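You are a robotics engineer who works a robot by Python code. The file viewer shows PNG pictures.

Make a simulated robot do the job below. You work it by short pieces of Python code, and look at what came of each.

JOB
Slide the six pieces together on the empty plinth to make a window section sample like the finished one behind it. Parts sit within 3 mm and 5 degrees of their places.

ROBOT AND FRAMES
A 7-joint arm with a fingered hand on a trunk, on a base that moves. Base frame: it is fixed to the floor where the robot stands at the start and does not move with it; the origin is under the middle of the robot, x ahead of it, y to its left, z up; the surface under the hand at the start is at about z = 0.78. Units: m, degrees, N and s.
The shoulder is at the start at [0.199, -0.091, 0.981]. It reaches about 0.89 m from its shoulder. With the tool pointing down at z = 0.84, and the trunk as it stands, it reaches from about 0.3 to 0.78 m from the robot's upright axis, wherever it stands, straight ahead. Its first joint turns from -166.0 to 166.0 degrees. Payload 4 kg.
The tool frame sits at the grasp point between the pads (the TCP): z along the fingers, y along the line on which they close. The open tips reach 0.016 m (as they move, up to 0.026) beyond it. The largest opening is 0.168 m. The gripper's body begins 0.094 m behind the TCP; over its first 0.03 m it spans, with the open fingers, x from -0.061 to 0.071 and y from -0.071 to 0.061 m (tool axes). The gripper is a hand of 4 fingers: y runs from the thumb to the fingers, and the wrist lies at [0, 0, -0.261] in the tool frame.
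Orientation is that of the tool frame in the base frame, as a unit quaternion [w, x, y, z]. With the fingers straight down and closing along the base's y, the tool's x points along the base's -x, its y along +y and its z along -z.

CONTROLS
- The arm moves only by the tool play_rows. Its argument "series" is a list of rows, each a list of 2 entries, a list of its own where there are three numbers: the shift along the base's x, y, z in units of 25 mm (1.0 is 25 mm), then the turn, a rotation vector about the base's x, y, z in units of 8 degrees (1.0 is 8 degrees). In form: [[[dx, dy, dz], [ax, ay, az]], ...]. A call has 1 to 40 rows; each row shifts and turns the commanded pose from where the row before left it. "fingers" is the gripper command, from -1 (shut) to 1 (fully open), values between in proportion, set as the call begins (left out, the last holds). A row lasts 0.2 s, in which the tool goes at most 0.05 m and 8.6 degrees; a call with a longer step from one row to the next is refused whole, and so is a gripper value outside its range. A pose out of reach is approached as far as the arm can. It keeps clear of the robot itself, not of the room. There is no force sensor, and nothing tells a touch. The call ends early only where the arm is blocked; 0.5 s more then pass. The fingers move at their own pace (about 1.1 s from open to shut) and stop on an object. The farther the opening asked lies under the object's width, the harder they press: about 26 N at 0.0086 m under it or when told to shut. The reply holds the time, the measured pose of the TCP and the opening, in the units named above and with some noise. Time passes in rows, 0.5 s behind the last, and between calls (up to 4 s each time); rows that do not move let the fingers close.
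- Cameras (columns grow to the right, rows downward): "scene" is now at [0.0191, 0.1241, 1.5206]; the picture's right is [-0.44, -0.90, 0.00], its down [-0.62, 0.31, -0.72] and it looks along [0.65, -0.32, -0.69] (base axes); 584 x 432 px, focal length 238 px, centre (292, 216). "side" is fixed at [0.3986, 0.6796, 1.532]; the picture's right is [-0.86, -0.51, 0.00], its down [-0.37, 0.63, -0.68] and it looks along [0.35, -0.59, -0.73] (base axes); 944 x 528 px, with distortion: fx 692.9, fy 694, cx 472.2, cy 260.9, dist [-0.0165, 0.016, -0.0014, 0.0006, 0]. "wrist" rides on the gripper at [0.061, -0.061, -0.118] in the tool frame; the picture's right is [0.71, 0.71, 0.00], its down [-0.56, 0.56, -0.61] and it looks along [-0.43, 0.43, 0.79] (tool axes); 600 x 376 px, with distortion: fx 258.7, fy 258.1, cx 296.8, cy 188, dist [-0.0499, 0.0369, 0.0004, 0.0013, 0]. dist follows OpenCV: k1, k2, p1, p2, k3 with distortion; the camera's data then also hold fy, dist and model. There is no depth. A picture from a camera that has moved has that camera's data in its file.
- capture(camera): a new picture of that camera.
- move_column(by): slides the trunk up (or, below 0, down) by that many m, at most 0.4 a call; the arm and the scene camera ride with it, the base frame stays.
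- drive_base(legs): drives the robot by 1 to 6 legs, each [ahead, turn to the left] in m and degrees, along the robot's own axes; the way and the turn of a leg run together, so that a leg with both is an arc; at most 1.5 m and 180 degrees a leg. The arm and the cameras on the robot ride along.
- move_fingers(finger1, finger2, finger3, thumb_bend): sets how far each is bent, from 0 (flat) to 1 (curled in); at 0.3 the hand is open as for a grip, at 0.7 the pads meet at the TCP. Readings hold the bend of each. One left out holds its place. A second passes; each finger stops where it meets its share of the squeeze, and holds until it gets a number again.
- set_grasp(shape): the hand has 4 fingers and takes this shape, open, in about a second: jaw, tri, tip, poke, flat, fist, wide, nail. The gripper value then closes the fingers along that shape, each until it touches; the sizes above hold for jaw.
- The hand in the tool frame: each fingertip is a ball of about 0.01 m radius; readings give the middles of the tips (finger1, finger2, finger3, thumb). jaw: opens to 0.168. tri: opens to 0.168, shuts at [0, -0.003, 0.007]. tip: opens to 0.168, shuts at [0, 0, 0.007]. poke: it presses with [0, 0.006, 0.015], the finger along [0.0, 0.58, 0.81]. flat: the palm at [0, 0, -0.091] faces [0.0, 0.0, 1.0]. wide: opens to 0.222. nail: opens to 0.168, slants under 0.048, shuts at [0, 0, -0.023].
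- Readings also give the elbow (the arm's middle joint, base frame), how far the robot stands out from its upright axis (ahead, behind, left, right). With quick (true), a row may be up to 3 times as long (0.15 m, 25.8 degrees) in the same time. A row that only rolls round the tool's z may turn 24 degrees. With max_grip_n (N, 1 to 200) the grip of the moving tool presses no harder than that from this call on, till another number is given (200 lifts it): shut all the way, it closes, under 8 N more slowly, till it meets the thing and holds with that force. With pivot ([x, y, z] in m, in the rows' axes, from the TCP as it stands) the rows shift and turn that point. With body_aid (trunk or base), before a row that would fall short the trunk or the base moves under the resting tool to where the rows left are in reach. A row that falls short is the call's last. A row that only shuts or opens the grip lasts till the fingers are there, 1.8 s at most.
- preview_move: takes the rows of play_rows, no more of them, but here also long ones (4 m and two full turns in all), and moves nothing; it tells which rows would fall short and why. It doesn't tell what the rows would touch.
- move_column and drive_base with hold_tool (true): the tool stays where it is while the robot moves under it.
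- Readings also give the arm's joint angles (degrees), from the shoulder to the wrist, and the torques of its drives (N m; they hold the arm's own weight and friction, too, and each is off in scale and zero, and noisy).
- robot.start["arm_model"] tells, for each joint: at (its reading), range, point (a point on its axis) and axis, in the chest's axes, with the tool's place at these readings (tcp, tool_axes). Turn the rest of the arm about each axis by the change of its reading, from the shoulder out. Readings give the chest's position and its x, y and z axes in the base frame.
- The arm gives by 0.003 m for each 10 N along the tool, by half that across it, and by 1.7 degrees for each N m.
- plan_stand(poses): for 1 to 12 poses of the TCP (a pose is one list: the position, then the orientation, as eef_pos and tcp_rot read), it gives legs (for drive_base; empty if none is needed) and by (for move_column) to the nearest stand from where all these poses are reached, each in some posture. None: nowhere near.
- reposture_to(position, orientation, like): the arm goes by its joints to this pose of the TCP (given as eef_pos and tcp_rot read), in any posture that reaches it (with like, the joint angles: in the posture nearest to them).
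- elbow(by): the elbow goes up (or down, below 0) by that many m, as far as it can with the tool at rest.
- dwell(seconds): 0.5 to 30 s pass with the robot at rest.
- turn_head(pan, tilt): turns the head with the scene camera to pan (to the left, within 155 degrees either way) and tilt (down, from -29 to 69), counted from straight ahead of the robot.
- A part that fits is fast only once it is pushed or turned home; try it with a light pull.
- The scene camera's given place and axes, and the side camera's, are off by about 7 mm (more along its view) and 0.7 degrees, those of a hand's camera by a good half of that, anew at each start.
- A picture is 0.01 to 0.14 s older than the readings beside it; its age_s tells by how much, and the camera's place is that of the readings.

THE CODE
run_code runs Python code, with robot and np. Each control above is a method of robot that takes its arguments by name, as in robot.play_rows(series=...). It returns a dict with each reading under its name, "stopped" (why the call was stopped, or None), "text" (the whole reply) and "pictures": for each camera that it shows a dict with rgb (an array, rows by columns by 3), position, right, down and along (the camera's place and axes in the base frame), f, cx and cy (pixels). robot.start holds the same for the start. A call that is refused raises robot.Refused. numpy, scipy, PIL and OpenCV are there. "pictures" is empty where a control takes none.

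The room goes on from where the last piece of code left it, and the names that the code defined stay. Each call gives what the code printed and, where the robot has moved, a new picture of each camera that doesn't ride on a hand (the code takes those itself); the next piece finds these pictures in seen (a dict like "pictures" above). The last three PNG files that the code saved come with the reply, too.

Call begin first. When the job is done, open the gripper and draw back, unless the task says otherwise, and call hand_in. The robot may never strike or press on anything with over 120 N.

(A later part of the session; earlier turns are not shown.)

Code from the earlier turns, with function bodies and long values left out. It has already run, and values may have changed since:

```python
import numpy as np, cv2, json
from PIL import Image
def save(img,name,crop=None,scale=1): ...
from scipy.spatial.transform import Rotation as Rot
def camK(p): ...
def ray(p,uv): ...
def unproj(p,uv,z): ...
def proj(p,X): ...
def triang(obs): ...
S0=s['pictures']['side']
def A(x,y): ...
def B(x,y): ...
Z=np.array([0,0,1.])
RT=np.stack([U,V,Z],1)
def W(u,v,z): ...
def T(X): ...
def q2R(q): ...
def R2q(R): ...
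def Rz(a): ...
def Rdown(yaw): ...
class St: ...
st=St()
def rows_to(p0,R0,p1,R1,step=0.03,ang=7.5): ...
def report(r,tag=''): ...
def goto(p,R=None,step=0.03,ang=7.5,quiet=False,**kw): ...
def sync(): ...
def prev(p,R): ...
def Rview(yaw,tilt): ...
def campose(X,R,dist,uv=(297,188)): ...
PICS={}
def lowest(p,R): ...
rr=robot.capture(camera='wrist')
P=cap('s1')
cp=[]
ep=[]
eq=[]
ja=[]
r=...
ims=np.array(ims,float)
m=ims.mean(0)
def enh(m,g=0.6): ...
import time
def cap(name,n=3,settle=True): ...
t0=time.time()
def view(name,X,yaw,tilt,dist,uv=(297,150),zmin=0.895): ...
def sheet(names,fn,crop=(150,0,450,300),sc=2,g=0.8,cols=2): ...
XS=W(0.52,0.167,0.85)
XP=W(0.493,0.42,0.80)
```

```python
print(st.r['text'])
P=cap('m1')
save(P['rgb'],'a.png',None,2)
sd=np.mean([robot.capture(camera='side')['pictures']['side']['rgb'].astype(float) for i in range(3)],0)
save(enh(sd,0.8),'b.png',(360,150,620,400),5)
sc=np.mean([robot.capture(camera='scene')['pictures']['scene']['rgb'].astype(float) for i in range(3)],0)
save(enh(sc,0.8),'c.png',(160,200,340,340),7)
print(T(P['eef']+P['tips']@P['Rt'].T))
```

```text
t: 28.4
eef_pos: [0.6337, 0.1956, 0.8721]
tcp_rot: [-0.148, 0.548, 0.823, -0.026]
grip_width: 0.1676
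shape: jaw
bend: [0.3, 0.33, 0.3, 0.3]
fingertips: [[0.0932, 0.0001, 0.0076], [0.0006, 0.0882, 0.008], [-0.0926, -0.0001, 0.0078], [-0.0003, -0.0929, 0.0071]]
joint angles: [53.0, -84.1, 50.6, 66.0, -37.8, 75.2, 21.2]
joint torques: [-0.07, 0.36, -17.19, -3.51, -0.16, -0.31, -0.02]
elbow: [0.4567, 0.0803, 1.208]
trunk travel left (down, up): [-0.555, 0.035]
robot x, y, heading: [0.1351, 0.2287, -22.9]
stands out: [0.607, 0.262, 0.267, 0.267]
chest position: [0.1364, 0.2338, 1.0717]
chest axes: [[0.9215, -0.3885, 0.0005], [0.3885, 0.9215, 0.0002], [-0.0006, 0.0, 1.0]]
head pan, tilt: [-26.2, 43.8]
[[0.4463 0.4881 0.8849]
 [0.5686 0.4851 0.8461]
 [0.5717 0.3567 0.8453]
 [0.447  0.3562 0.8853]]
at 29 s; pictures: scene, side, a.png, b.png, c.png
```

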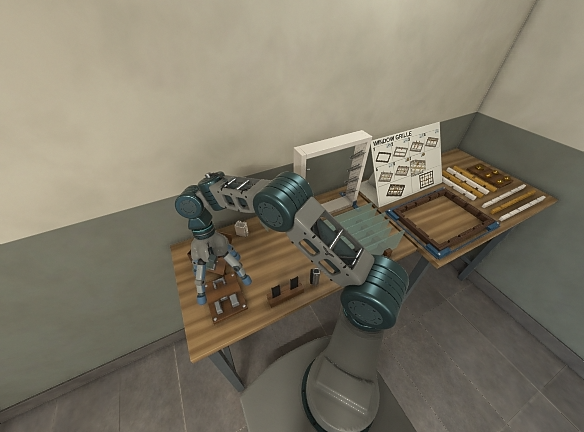

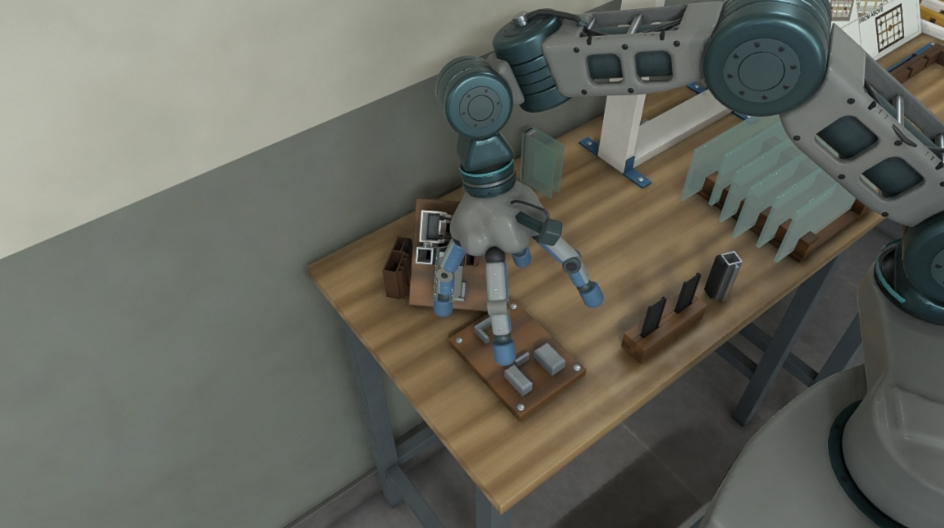

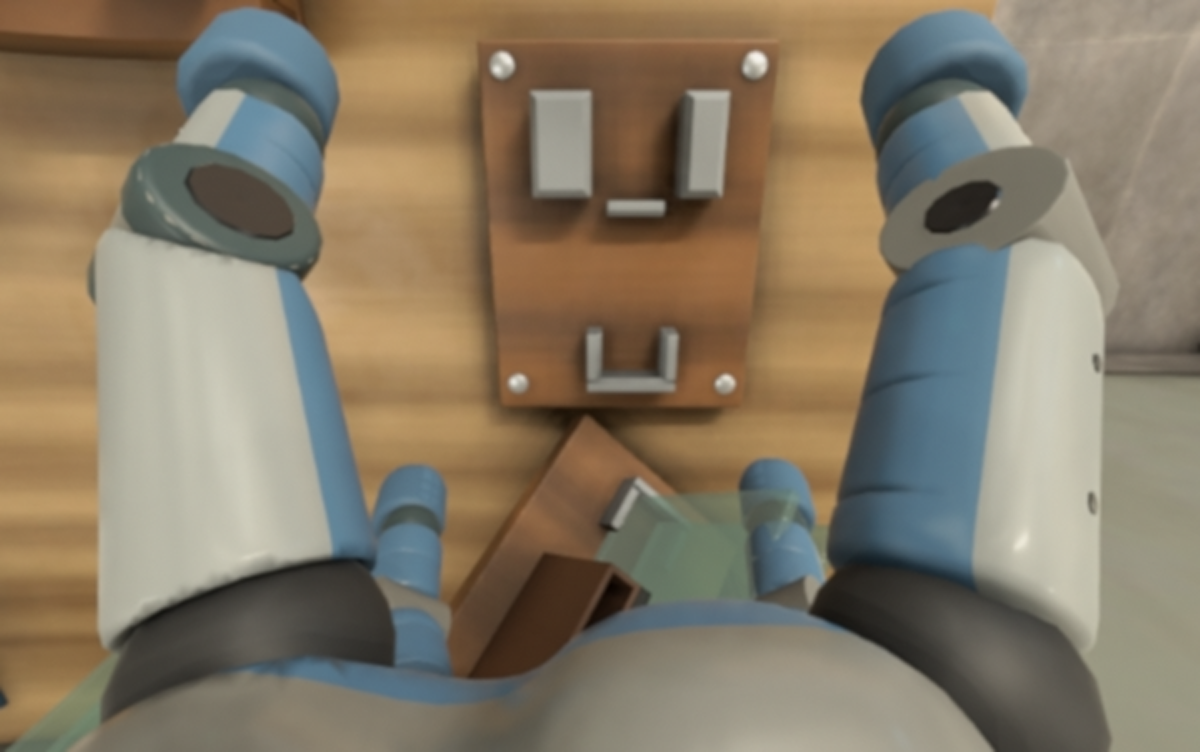

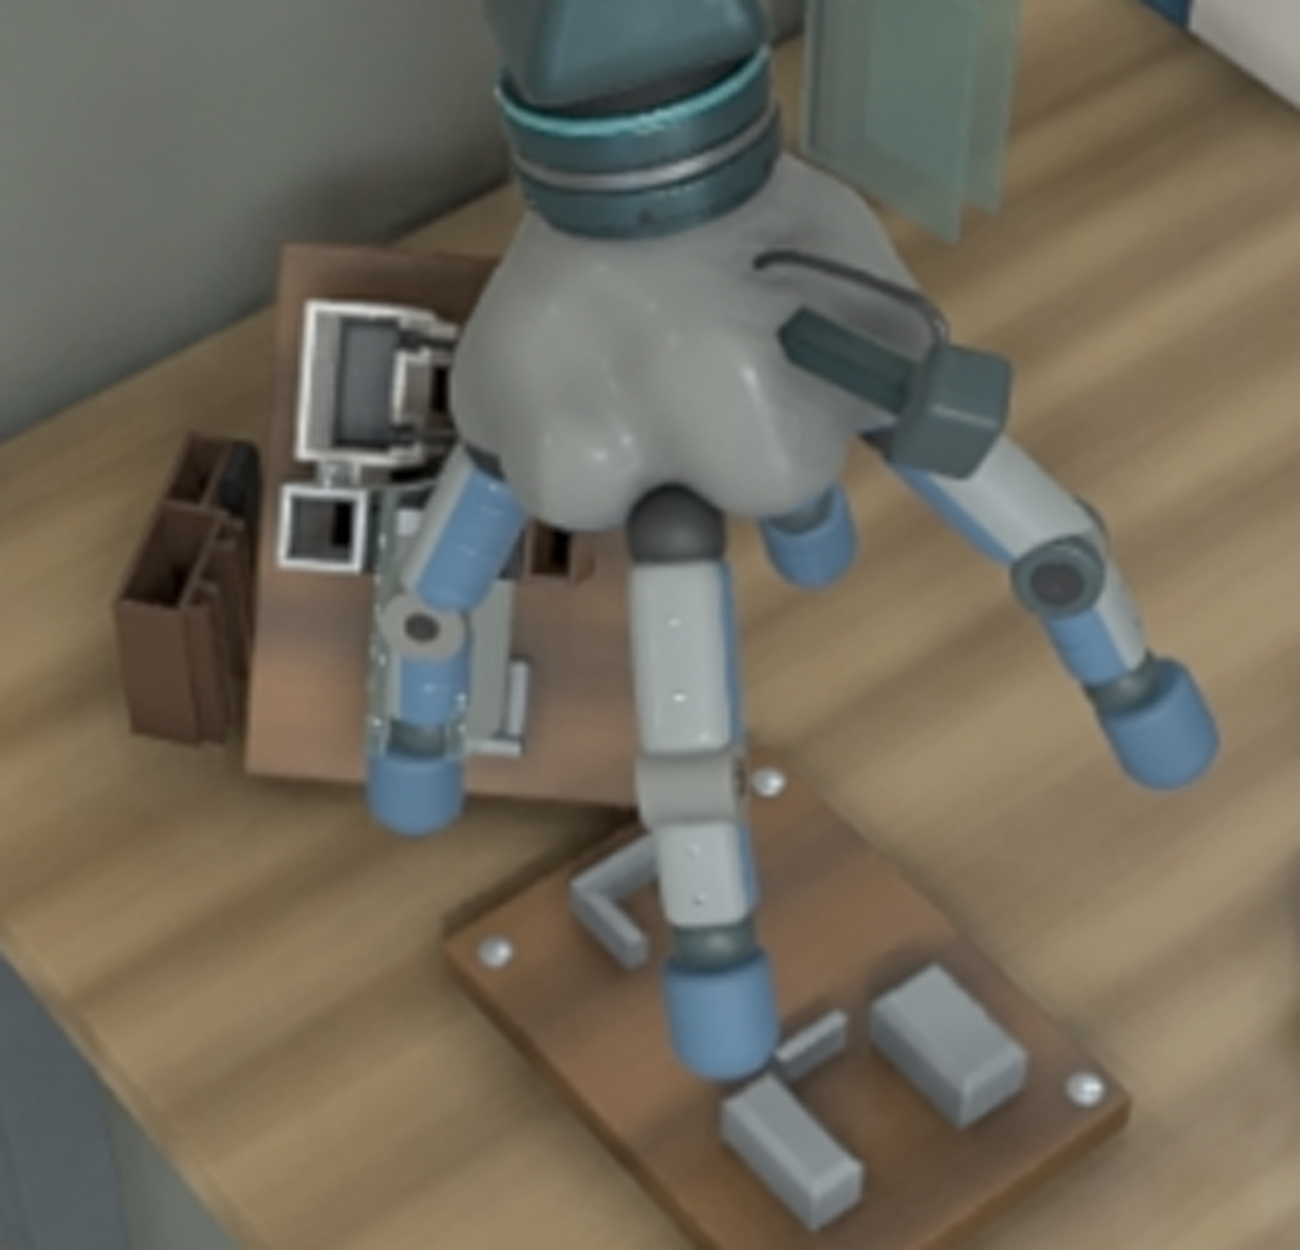

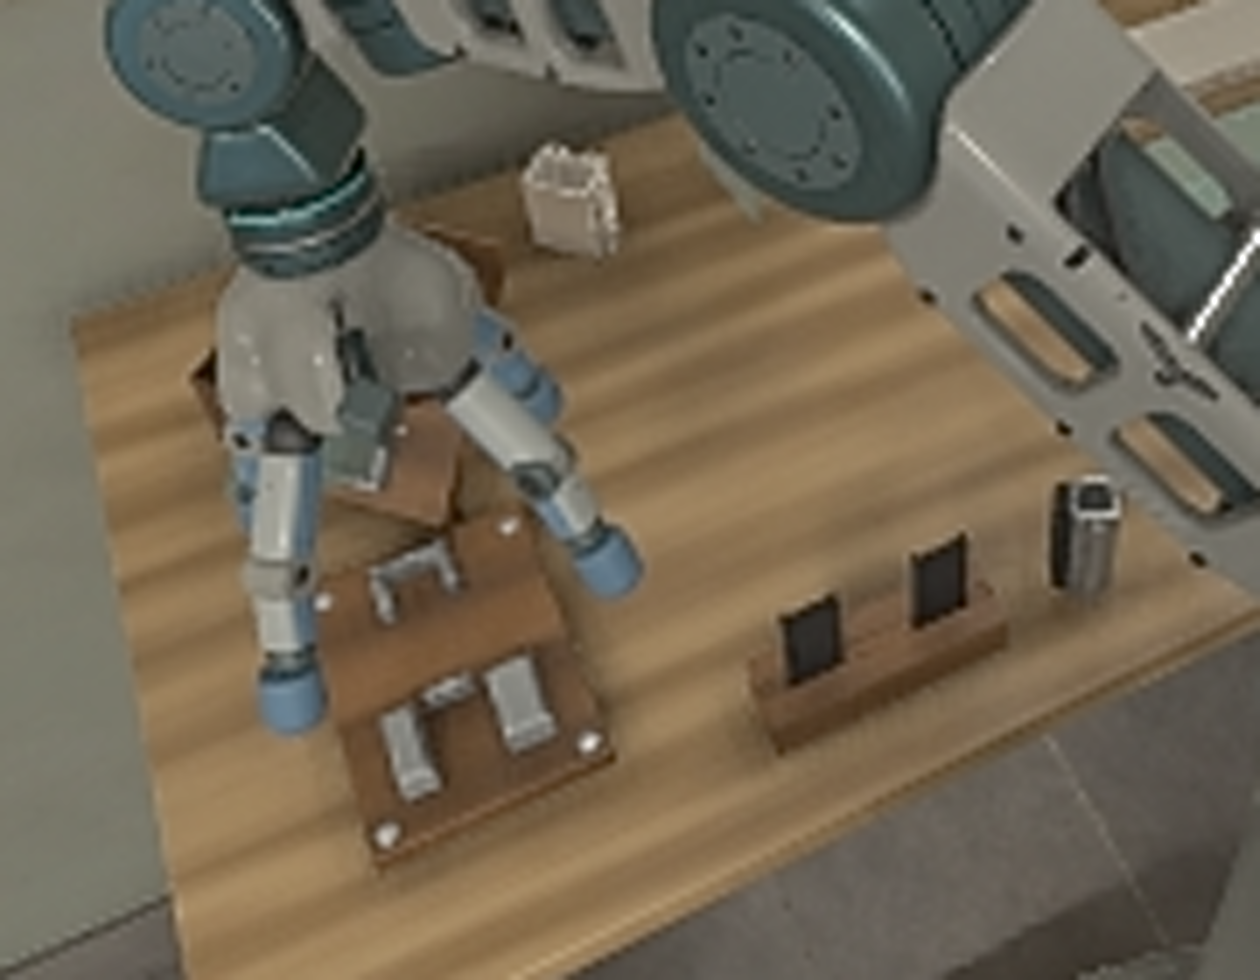

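```python
def zoom(P,crop,sc,g=0.7,ticks=10):
    m=P['m'] if 'm' in P else P['rgb'].astype(float)
    x0,y0,x1,y1=crop
    im=cv2.resize(enh(m,g)[y0:y1,x0:x1],None,fx=sc,fy=sc,interpolation=cv2.INTER_CUBIC).copy()
    return im
def zc(crop,sc,off=(0,0)): return lambda x,y:(crop[0]+(x-off[0]+.5)/sc-.5,crop[1]+(y-off[1]+.5)/sc-.5)
Image.fromarray(zoom(PICS['s2'],(240,50,400,250),6)).save('a.png')
Image.fromarray(zoom(PICS['s3'],(225,35,425,210),6)).save('b.png')
Image.fromarray(zoom(PICS['s1'],(250,55,390,235),7)).save('c.png')
```

```text
at 29 s; pictures: a.png, b.png, c.png
```

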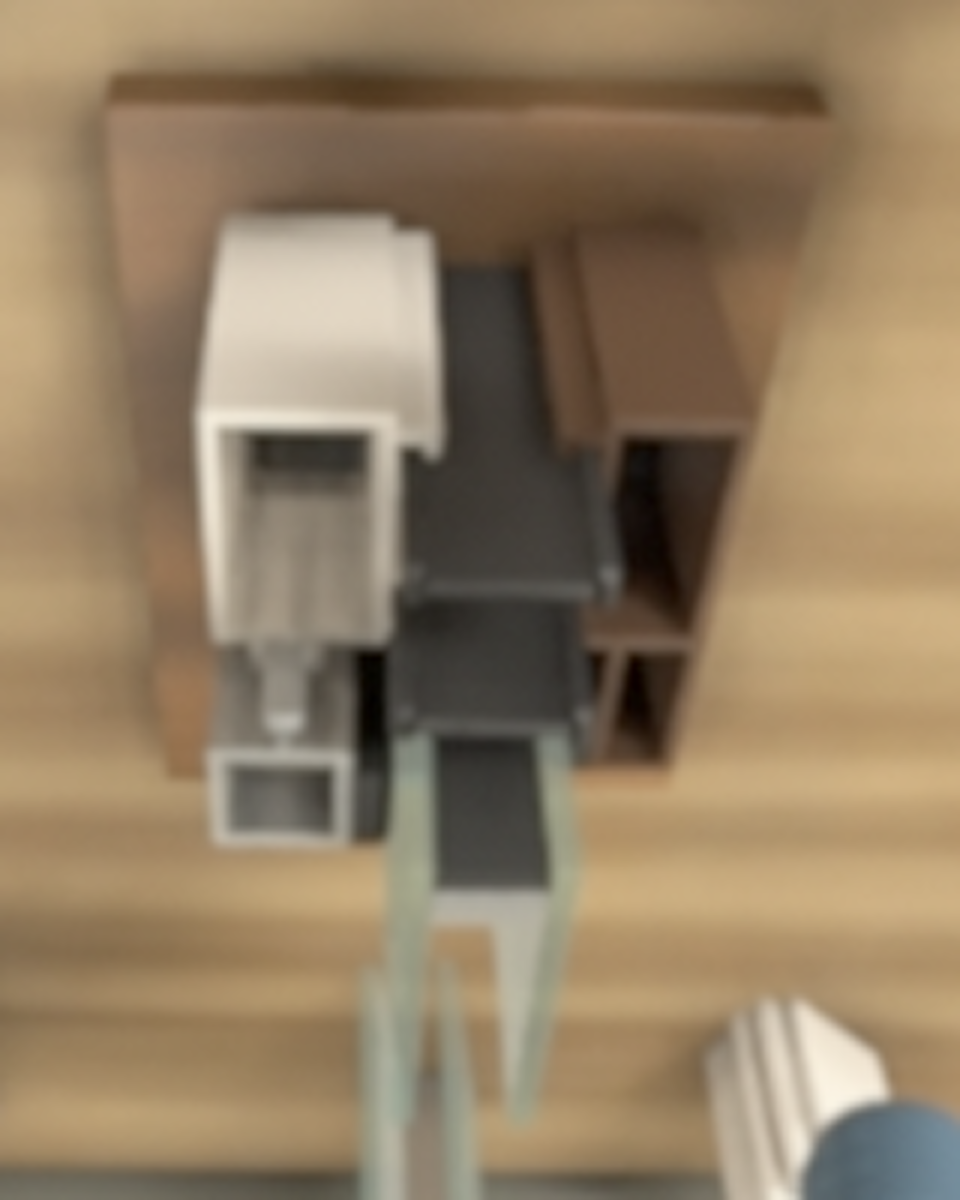

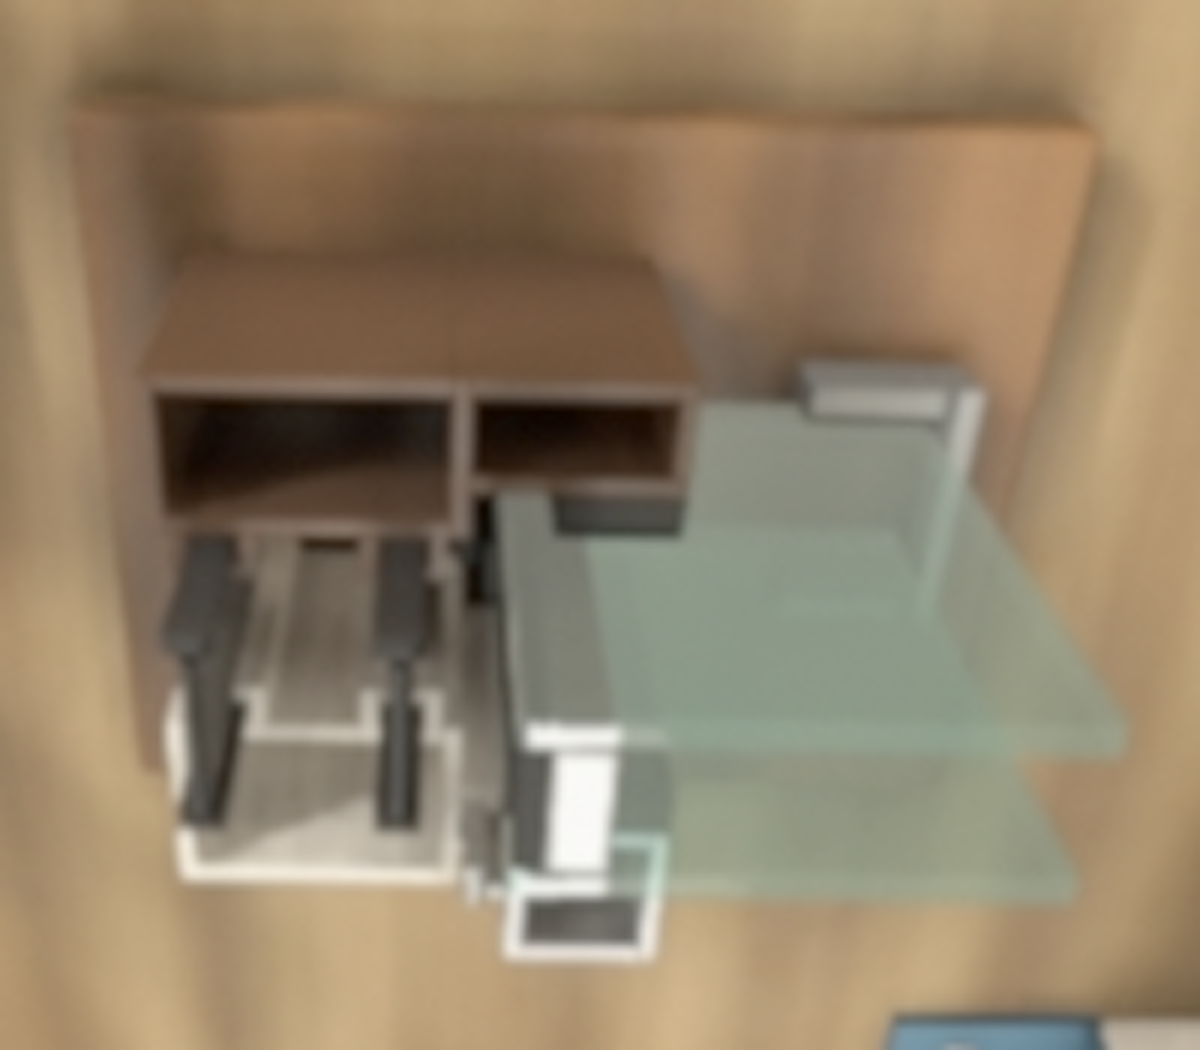

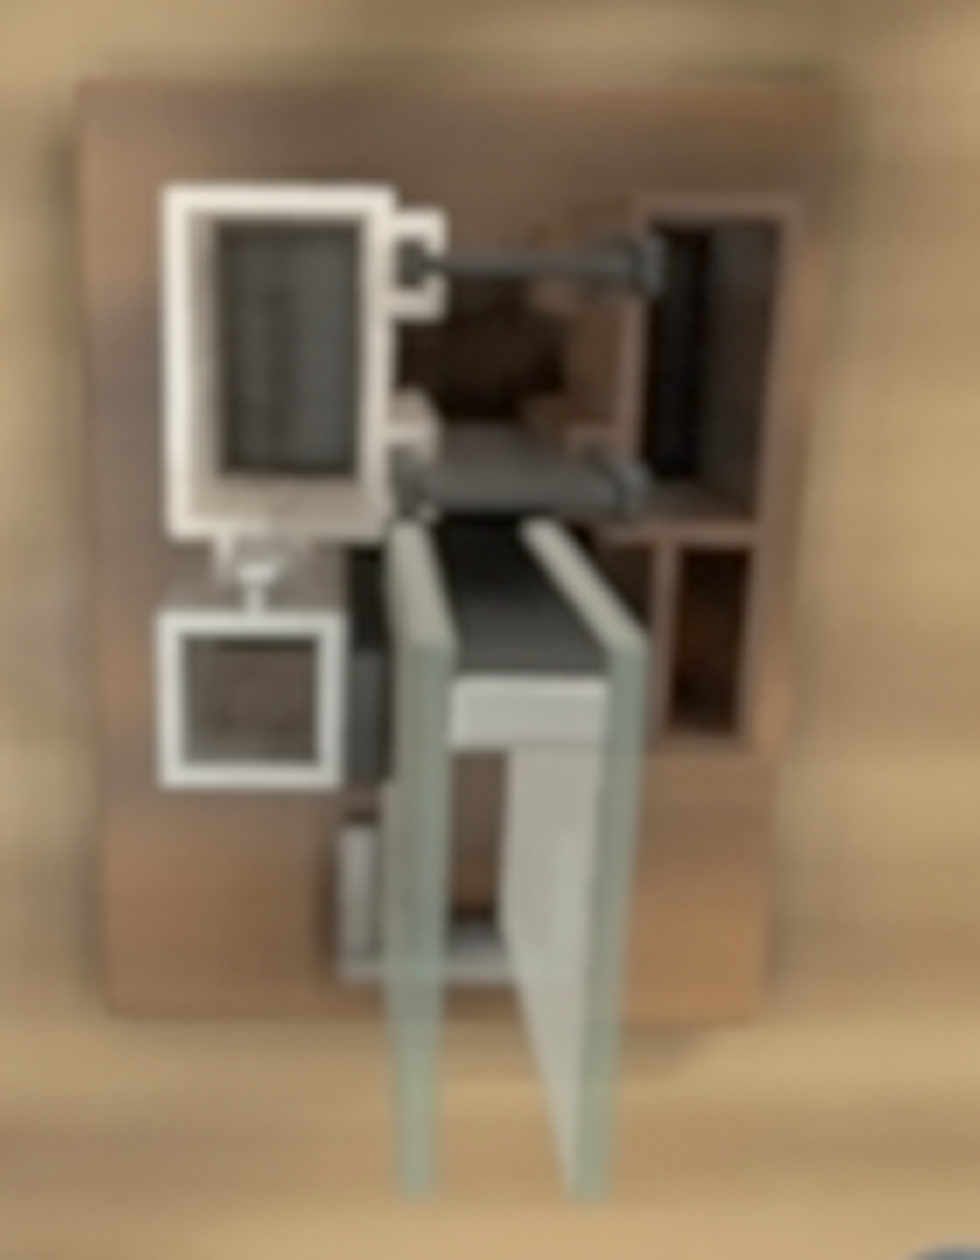

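```python
from scipy.optimize import least_squares
z1=zc((250,55),7);z2=zc((240,50),6);z3=zc((225,35),6)
def blob(P,uv,rad=5):
    m=P['m'][...,2] if 'm' in P else P['rgb'][...,2].astype(float)
    x,y=uv
    for it in range(3):
        yy,xx=np.mgrid[int(y)-rad-3:int(y)+rad+4,int(x)-rad-3:int(x)+rad+4]
        w=m[yy,xx];rr=np.hypot(xx-x,yy-y);bg=np.median(w[(rr>rad+1)]);hi=np.percentile(w[rr<rad],60)
        w=np.clip((w-bg)/(hi-bg)-0.15,0,0.7)*(rr<=rad+2);x=(w*xx).sum()/w.sum();y=(w*yy).sum()/w.sum()
    return (x,y)
OBS={
'plNR':[('s1',z1(78,87)),('s2',z2(106,105)),('s3',z3(145,772))],
'plNL':[('s1',z1(846,88)),('s2',z2(832,115)),('s3',z3(76,110))],
'plFR':[('s1',z1(108,1015)),('s2',z2(168,778))],
'plFL':[('s1',z1(762,1021)),('s2',z2(673,782)),('s3',z3(1094,132))],
'wNR':[('s1',z1(164,186)),('s2',z2(197,411)),('s3',z3(180,882))],
'wNL':[('s1',z1(394,189)),('s2',z2(398,413))],
'wFR':[('s1',z1(169,538)),('s2',z2(213,642)),('s3',z3(455,883))],
'bNL':[('s1',z1(802,198)),('s2',z2(754,420)),('s3',z3(143,376))],
'bNR':[('s1',z1(634,195)),('s2',z2(606,418))],
'bFL':[('s1',z1(752,752)),('s3',z3(698,383))],
'dNR':[('s1',z1(157,612)),('s2',z2(209,750)),('s3',z3(503,961))],
'dNL':[('s1',z1(345,612)),('s2',z2(353,752))],
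'dFR':[('s1',z1(160,786)),('s2',z2(214,846)),('s3',z3(655,961))],
'dFL':[('s1',z1(340,787)),('s2',z2(350,845)),('s3',z3(668,835))],
'gFR':[('s1',z1(417,1199)),('s2',z2(403,1122)),('s3',z3(1076,887))],
'gFL':[('s1',z1(589,1203)),('s2',z2(520,1124)),('s3',z3(1125,738))],
'gNL':[('s1',z1(626,643)),('s2',z2(566,872)),('s3',z3(524,737))],
'scr':[('s1',blob(PICS['s1'],(205,214),3)),('s2',blob(PICS['s2'],(213,186),3)),('s3',blob(PICS['s3'],(384,212),3))],
}
CAL=np.zeros(6)
def corr(P,c=None):
    if c is None:c=CAL
    K,d,R,t=camK(P);Q=dict(P);Q['position']=t+R@c[:3];R2=R@Rot.from_rotvec(c[3:6]).as_matrix()
    Q['right'],Q['down'],Q['along']=R2.T;return Q
def bundle(OBS,sig=0.4,c0=None):
    names=list(OBS);X0=np.array([triang([(corr(PICS[n]),uv) for n,uv in OBS[k]])[0] for k in names])
    def f(x):
        c=x[:6];X=x[6:].reshape(-1,3);cams={}
        res=[c[:3]/0.003,c[3:]/np.radians(0.4)]
        for k,Xk in zip(names,X):
            for n,uv in OBS[k]:
                if n not in cams:cams[n]=corr(PICS[n],c)
                res.append((proj(cams[n],Xk)[0]-uv)/sig)
        return np.concatenate(res)
    o=least_squares(f,np.r_[CAL,X0.ravel()],x_scale=1e-3,loss='soft_l1')
    cov=np.linalg.inv(o.jac.T@o.jac)
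    print('cal mm',o.x[:3]*1e3,'deg',np.degrees(o.x[3:6]),'sd',np.sqrt(np.diag(cov))[:3]*1e3,np.degrees(np.sqrt(np.diag(cov))[3:6]),'rms px',o.fun[6:].std()*sig)
    return o.x[:6],dict(zip(names,o.x[6:].reshape(-1,3)))
CAL,SP=bundle(OBS)
for k,X in SP.items(): print(k,np.round(T(X)*1e3,1),[np.round(proj(corr(PICS[n]),X)[0]-uv,1) for n,uv in OBS[k]])
```

```text
cal mm [-0.6064  2.5466  0.1982] deg [-0.0652 -0.2399 -0.1844] sd [0.6284 0.9056 2.756 ] [0.1719 0.1646 0.2035] rms px 0.22780898136904645
plNR [468.9 128.4 793.3] [array([ 0. , -0.3]), array([-0.2,  0.2]), array([ 0.1, -0.3])]
plNL [470.1 238.9 791.9] [array([-0.2,  0.8]), array([ 0.2, -0. ]), array([-0.4,  0. ])]
plFR [613.4 126.8 794.7] [array([-0.2,  0. ]), array([ 0.2, -0. ])]
plFL [615.1 237.3 793.5] [array([-0.5,  0.2]), array([0.3, 0.1]), array([-0.2, -0.1])]
wNR [485.2 145.7 851.3] [array([-0.1, -0.3]), array([ 0.2, -0. ]), array([0.5, 0.1])]
wNL [485.8 172.4 850.6] [array([-0.2,  0. ]), array([0.2, 0. ])]
wFR [525.9 145.3 850.7] [array([ 0.1, -0.3]), array([ 0. , -0.1]), array([0.6, 0.2])]
bNL [486.9 220.1 849.8] [array([-0.2,  0.3]), array([0.1, 0. ]), array([-0.3, -0. ])]
bNR [486.4 200.3 850.5] [array([-0.3,  0. ]), array([0.3, 0. ])]
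bFL [553.5 219.5 849.6] [array([ 0. , -0.1]), array([0.1, 0. ])]
dNR [532.1 145.2 868.3] [array([ 0.1, -0.3]), array([-0.2,  0.2]), array([ 0.2, -0.2])]
dNL [532.4 166.8 867.9] [array([-0.1,  0. ]), array([0.2, 0. ])]
dFR [553.2 144.9 868.1] [array([ 0.1, -0.1]), array([ 0. , -0.1]), array([0.1, 0.1])]
dFL [553.  166.3 868. ] [array([-0. , -0.4]), array([0. , 0.1]), array([0.3, 0. ])]
gFR [596.6 175.5 891.2] [array([0.2, 0.3]), array([-0. , -0.2]), array([-0.1,  0.1])]
gFL [597.  195.3 890.9] [array([0.1, 0.1]), array([ 0.1, -0.4]), array([0.1, 0.2])]
gNL [531.6 195.7 891.9] [array([-0.1,  0.3]), array([-0.1,  0.2]), array([-0.4, -0.2])]
scr [636.6  47.4 784.6] [array([-0.2,  0.4]), array([ 0.4, -0.2]), array([-0.2,  0. ])]
at 29 s; pictures: none, as the robot has not moved
```

```python
M1=corr(PICS['m1'])
scr={'NR':blob(M1,(251,32),6),'NL':blob(M1,(377,32),6),'FR':blob(M1,(259,191),5),'FL':blob(M1,(362,191),5)}
SCR={k:unproj(M1,v,0.794) for k,v in scr.items()}
for k in SCR: print(k,T(SCR[k]))
pts=[(SP['plNL'],A(820,570)),(SP['plNR'],A(982,473)),(SP['plFL'],A(612,402)),(SP['wNR'],A(957,385)),(SP['dFR'],A(858,285)),(SP['bNL'],A(835,450)),(SP['bFL'],A(741,372)),(SP['gFL'],A(724,241)),(SP['gFR'],A(757,224)),(SP['scr'],A(843,239)),
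(SCR['FL'],A(297,720)),(SCR['FR'],A(461,619)),(SCR['NR'],A(651,803)),(SCR['NL'],A(482,921))]
def f(c): return np.concatenate([c[:3]/0.008,c[3:]/0.012]+[(proj(corr(S0,c),X)[0]-uv)/0.5 for X,uv in pts])
o=least_squares(f,np.zeros(6),x_scale=1e-3,loss='soft_l1');CS=o.x;print(CS,np.round(o.fun[6:]*.5,1))
SIDE=corr(S0,CS)
zs=zc((360,150),5);zw=zc((0,0),2)
org=np.mean([SP[k] for k in('plNR','plNL','plFR','plFL')],0);print('orig centre',T(org))
L={k:T(SP[k]-org) for k in SP}
ob=[(SIDE,'plNR',zs(284,245)),(SIDE,'plFR',zs(246,773)),(SIDE,'wNR',zs(307,302)),(SIDE,'wFR',zs(296,460)),(SIDE,'dNR',zs(282,486)),(SIDE,'dFR',zs(279,568)),(SIDE,'dFL',zs(362,571)),(SIDE,'bFL',zs(580,581)),(M1,'plFL',zw(586,414)),(M1,'bFL',zw(612,565))]
def fitpose(ob,x0):
    def f(x):
        R=Rot.from_rotvec(x[3:]).as_matrix()
        return np.concatenate([proj(c,RT@(x[:3]+R@L[k]))[0]-uv for c,k,uv in ob])
    o=least_squares(f,x0,x_scale=1e-2,loss='soft_l1');print(np.round(o.fun,1));return o.x
x=fitpose(ob,np.r_[0.63,0.42,0.83,(Rot.from_euler('z',140,degrees=True)*Rot.from_euler('y',35,degrees=True)).as_rotvec()])
Rs=Rot.from_rotvec(x[3:]).as_matrix();print(x[:3],Rot.from_matrix(Rs).as_euler('ZYX',degrees=True));print(Rs)
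for k in L: print(k,x[:3]+Rs@L[k])
for k in('plNR','plNL','plFR','plFL'): print('bottom',k,x[:3]+Rs@(L[k]-[0,0,0.012]))
tip=T(PICS['m1']['eef']+PICS['m1']['tips']@PICS['m1']['Rt'].T);print('tips in sample frame',(tip-x[:3])@Rs);print(L)
xs0=x.copy()
```

```text
NR [0.4255 0.3855 0.794 ]
NL [0.4249 0.4797 0.794 ]
FR [0.5528 0.3859 0.794 ]
FL [0.5524 0.4799 0.794 ]
[ 0.0007  0.0009 -0.0098 -0.0092 -0.0118  0.0039] [-0.3  3.5 -0.   0.2  0.3 -0.4  0.   0.2 -0.2 -1.6  2.3  2.1 -0.6  0.8 -0.4 -0.9 -1.1 -0.8  0.2  0.4  0.  -0.2  0.4 -0.5  0.4 -0.1  0.   0.2]
orig centre [0.5419 0.1828 0.7934]
[-0.9  0.6  0.3 -0.5 -0.3 -0.2  0.1 -0.3  0.4 -0.6 -0.  -0.4  0.1 -0.2 -0.8 -0.1 -0.3 -0.1  0.3 -1.2]
[0.6451 0.422  0.8422] [138.3531  44.4143   1.0008]
[[-0.5338 -0.6736 -0.5113]
 [ 0.4747 -0.739   0.4781]
 [-0.6998  0.0125  0.7142]]
plNR [0.7208 0.4276 0.8926]
plNL [0.6464 0.3459 0.8921]
plFR [0.644  0.4981 0.7925]
plFL [0.5693 0.4166 0.7918]
wNR [0.6708 0.4503 0.9228]
wNL [0.6529 0.4305 0.9222]
wFR [0.6497 0.4697 0.8939]
bNL [0.6205 0.3954 0.9215]
bNR [0.6338 0.4102 0.922 ]
bFL [0.5855 0.4274 0.8747]
dNR [0.6374 0.481  0.9022]
dNL [0.6229 0.465  0.9019]
dFR [0.6265 0.4912 0.8872]
dFL [0.6122 0.4752 0.8875]
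gFR [0.5709 0.5002 0.8737]
gFL [0.5574 0.4856 0.8735]
gNL [0.5916 0.4547 0.92  ]
scr [0.6903 0.5629 0.768 ]
bottom plNR [0.727  0.4219 0.884 ]
bottom plNL [0.6526 0.3401 0.8836]
bottom plFR [0.6502 0.4923 0.7839]
bottom plFL [0.5755 0.4109 0.7832]
tips in sample frame [[0.1076 0.0857 0.1637]
 [0.0681 0.005  0.0721]
 [0.006  0.0978 0.0086]
 [0.0443 0.1827 0.1006]]
{'plNR': array([-0.073 , -0.0545, -0.0001]), 'plNL': array([-0.0718,  0.0561, -0.0014]), 'plFR': array([ 0.0715, -0.056 ,  0.0014]), 'plFL': array([0.0732, 0.0544, 0.0001]), 'wNR': array([-0.0567, -0.0372,  0.0579]), 'wNL': array([-0.0561, -0.0105,  0.0572]), 'wFR': array([-0.016 , -0.0376,  0.0574]), 'bNL': array([-0.055 ,  0.0373,  0.0565]), 'bNR': array([-0.0555,  0.0174,  0.0571]), 'bFL': array([0.0116, 0.0366, 0.0562]), 'dNR': array([-0.0098, -0.0376,  0.0749]), 'dNL': array([-0.0095, -0.0161,  0.0745]), 'dFR': array([ 0.0113, -0.038 ,  0.0747]), 'dFL': array([ 0.0111, -0.0165,  0.0746]), 'gFR': array([ 0.0547, -0.0074,  0.0978]), 'gFL': array([0.0551, 0.0125, 0.0976]), 'gNL': array([-0.0103,  0.0129,  0.0985]), 'scr': array([ 0.0947, -0.1355, -0.0088])}
at 29 s; pictures: none, as the robot has not moved
```

```python
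def side(n=3):
    cs=[robot.capture(camera='side')['pictures']['side'] for i in range(n)]
    P=corr(cs[-1],CS);P['m']=np.mean([c['rgb'].astype(np.float32) for c in cs],0);return P
SN=side()
cr=(370,160,520,320)
Image.fromarray(np.hstack([zoom(SIDE,cr,5),zoom(SN,cr,5)])).save('a.png')
def ortho(P,z,u0,u1,v0,v1,ppm=4,g=0.7,grid=0.01):
    # picture: up=+u, left=+v
    us=u1-(np.arange(int(round((u1-u0)*1e3*ppm)))+.5)/ppm/1e3;vs=v1-(np.arange(int(round((v1-v0)*1e3*ppm)))+.5)/ppm/1e3
    uu,vv=np.meshgrid(us,vs,indexing='ij');X=np.stack([uu,vv,uu*0+z],-1).reshape(-1,3)@RT.T
    K,d,R,t=camK(P);Xc=(X-t)@R;xn=Xc[:,:2]/Xc[:,2:];r2=(xn**2).sum(1);k1,k2,p1,p2,k3=d
    rad=1+k1*r2+k2*r2**2+k3*r2**3
    xd=xn[:,0]*rad+2*p1*xn[:,0]*xn[:,1]+p2*(r2+2*xn[:,0]**2);yd=xn[:,1]*rad+p1*(r2+2*xn[:,1]**2)+2*p2*xn[:,0]*xn[:,1]
    mx=(K[0,0]*xd+K[0,2]).reshape(uu.shape).astype(np.float32);my=(K[1,1]*yd+K[1,2]).reshape(uu.shape).astype(np.float32)
    m=(P['m'] if 'm' in P else P['rgb']).astype(np.float32)
    im=cv2.remap(m,mx,my,cv2.INTER_CUBIC)
    if g is None: return im
    im=enh(im,g).copy()
    if grid:
        for u in np.arange(np.ceil(u0/grid-1e-6),np.floor(u1/grid+1e-6)+1)*grid:
            y=int(round((u1-u)*1e3*ppm-.5));cv2.putText(im,'%d'%round(u*1e3),(0,y+4),0,0.4,(255,255,0),1)
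            for v in np.arange(np.ceil(v0/grid-1e-6),np.floor(v1/grid+1e-6)+1)*grid:
                x_=int(round((v1-v)*1e3*ppm-.5));cv2.drawMarker(im,(x_,y),(255,0,0),cv2.MARKER_CROSS,3,1)
        for v in np.arange(np.ceil(v0/grid-1e-6),np.floor(v1/grid+1e-6)+1)*grid:
            x_=int(round((v1-v)*1e3*ppm-.5));cv2.putText(im,'%d'%round(v*1e3),(x_-12,10),0,0.4,(255,255,0),1)
    return im
Image.fromarray(ortho(SIDE,0.838,0.60,0.82,0.10,0.56,3,grid=0.02)).save('b.png')
```

```text
at 29 s; pictures: a.png, b.png
```

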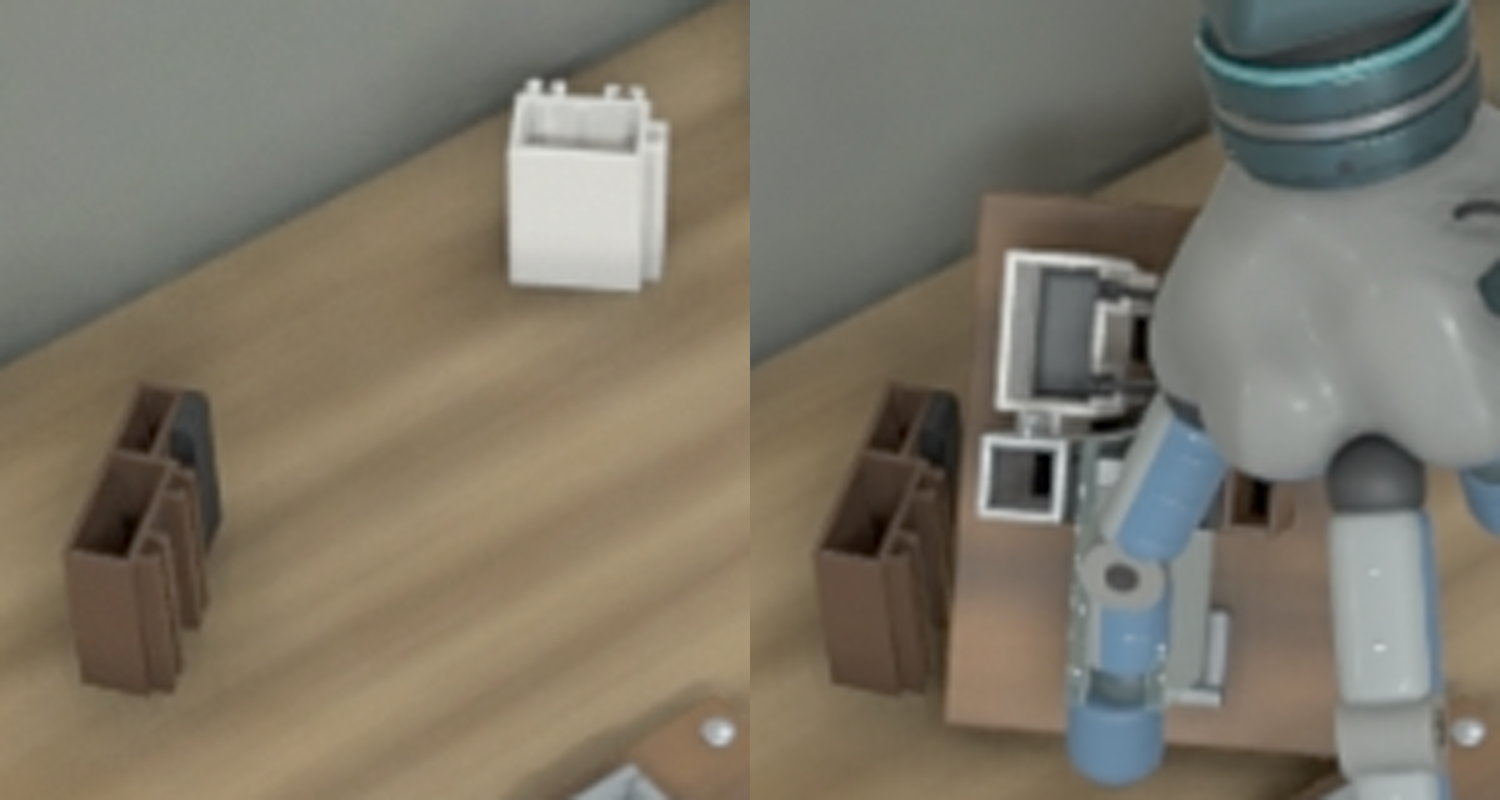

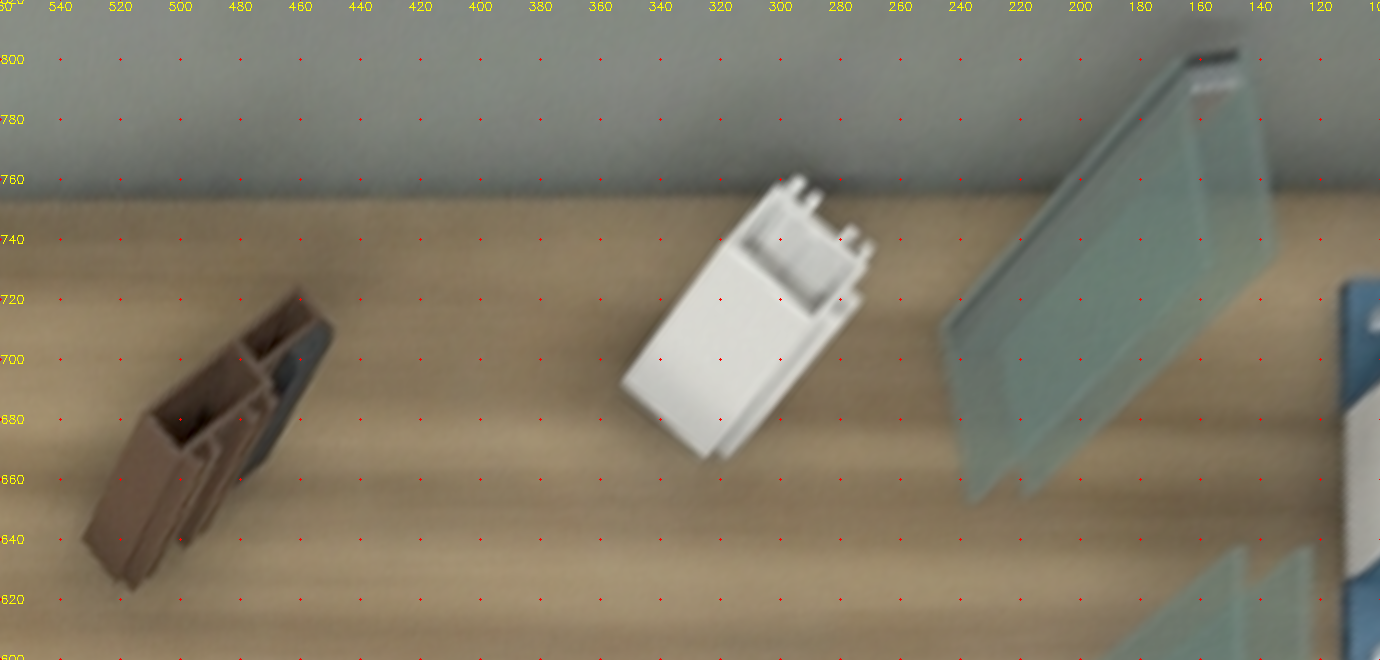

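```python
def box_edges(x0,x1,y0,y1,z0,z1):
    c=[(x0,y0),(x1,y0),(x1,y1),(x0,y1)];E=[]
    for i in range(4):
        a,b=c[i],c[(i+1)%4];E+=[((*a,z0),(*b,z0)),((*a,z1),(*b,z1)),((*a,z0),(*a,z1))]
    return E
def rect_edges(x0,x1,y0,y1,z):
    c=[(x0,y0),(x1,y0),(x1,y1),(x0,y1)];return [((*c[i],z),(*c[(i+1)%4],z)) for i in range(4)]
SMOD=np.array(rect_edges(-.0725,.0725,-.055,.055,0)+rect_edges(-.0565,-.016,-.0374,-.0105,.0575)+rect_edges(-.0097,.0112,-.0378,-.0163,.075)+rect_edges(-.055,.0116,.0174,.037,.057)+rect_edges(-.0103,.055,-.0094,.0145,.098))
def overlay(P,crop,sc,items,g=0.7):
    im=zoom(P,crop,sc,g)
    for E,col in items:
        E=np.array(E);q=(proj(P,E.reshape(-1,3)@RT.T)-np.array(crop[:2])+.5)*sc-.5
        for a,b in q.reshape(-1,2,2): cv2.line(im,tuple((a*16).astype(int).tolist()),tuple((b*16).astype(int).tolist()),col,1,cv2.LINE_AA,4)
    return im
def place(M,t,R): return np.array(M)@R.T+t
st.r=robot.dwell(seconds=0.5)
d=np.array([0.003,-0.02,0])
goto(st.p+RT@d,step=0.004)
ts=xs0[:3]+d;Rs0=Rs.copy()
piv=ts+Rs0@np.array([0.0725,0,-0.012]);axis=Rs0[:,1].copy();axis[2]=0;axis/=np.linalg.norm(axis)
Cl=np.array([0.047,0.003,0.087]);C0_=ts+Rs0@Cl
def spose(a):
    Rr=Rot.from_rotvec(-axis*np.radians(a)).as_matrix();return piv+Rr@(ts-piv),Rr@Rs0,piv+Rr@(C0_-piv)
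print(spose(44)[1],[spose(a)[2]-C0_ for a in(10,20,30,44)])
SN=side();im1=overlay(SN,(370,150,570,350),4,[(place(SMOD,*spose(0)[:2]),(255,0,0))])
pA=st.p.copy();RA=st.R.copy()
for a in(5,10): goto(pA+RT@(spose(a)[2]-C0_),step=0.004)
SN=side();im2=overlay(SN,(370,150,570,350),4,[(place(SMOD,*spose(10)[:2]),(255,0,0))])
Image.fromarray(np.hstack([im1,im2])).save('a.png');print(st.r['bend'])
```

```text
t 31.4 uvz [0.5164 0.4032 0.87  ] err mm [1.9 2.2 0.4] rot [ 0.8 -0.2  0.3] w 0.1681 stop None
[[-0.7449 -0.6672  0.0006]
 [ 0.6671 -0.7449  0.0115]
 [-0.0073  0.009   0.9999]] [array([ 0.0119, -0.0109,  0.0075]), array([ 0.0247, -0.0225,  0.0121]), array([ 0.0378, -0.0344,  0.0137]), array([ 0.0561, -0.0511,  0.0106])]
 t 32.4 uvz [0.521  0.3985 0.8751] err mm [0.7 2.8 1.4] rot [ 0.6 -0.1  0.2] w 0.168 stop None
 t 33.4 uvz [0.5266 0.3902 0.8784] err mm [0.2 0.1 1.2] rot [ 0.4 -0.1  0.2] w 0.1681 stop None
[0.3, 0.31, 0.3, 0.3]
at 33 s; pictures: scene, side, a.png
```

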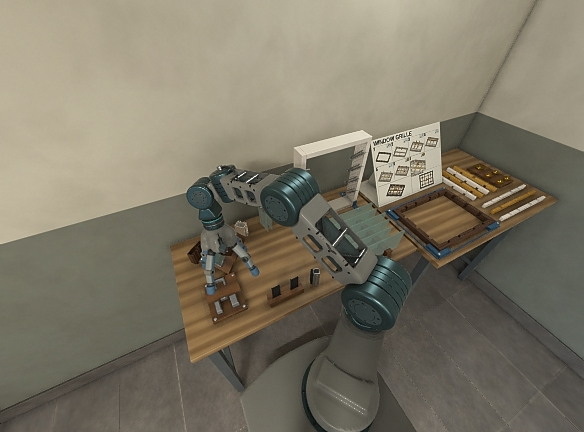

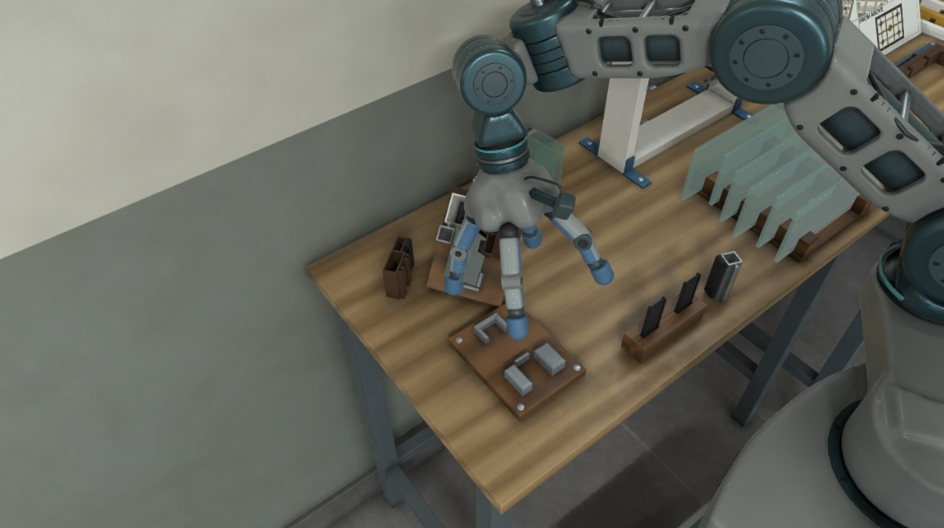

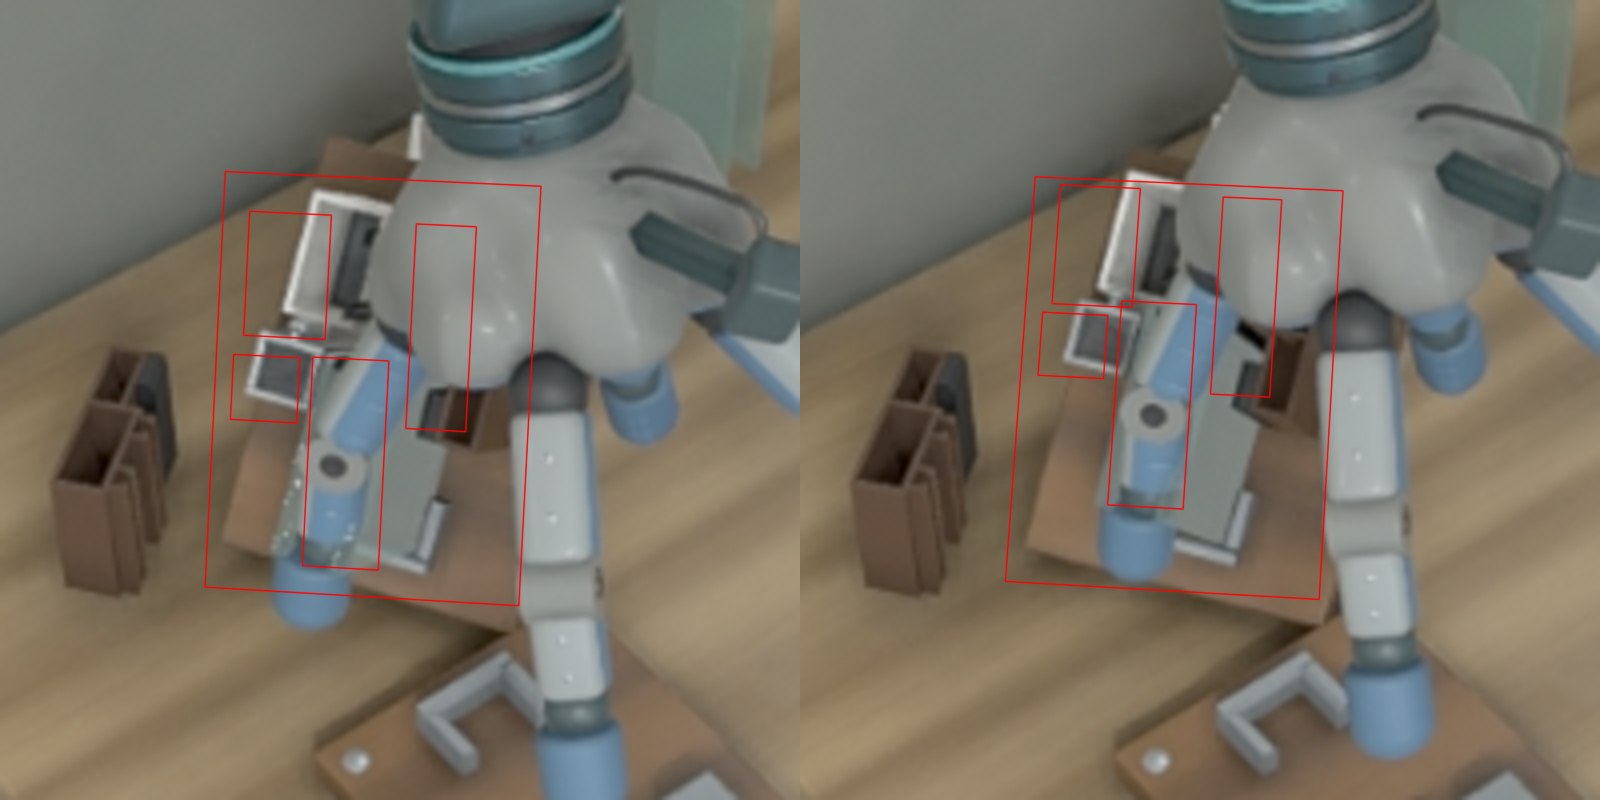

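```python
P=corr(cap('m2'));SN=side()
Image.fromarray(zoom(P,(150,0,450,330),4)).save('a.png')
Image.fromarray(zoom(SN,(410,170,530,320),8)).save('b.png')
```

```text
at 34 s; pictures: scene, side, a.png, b.png
```

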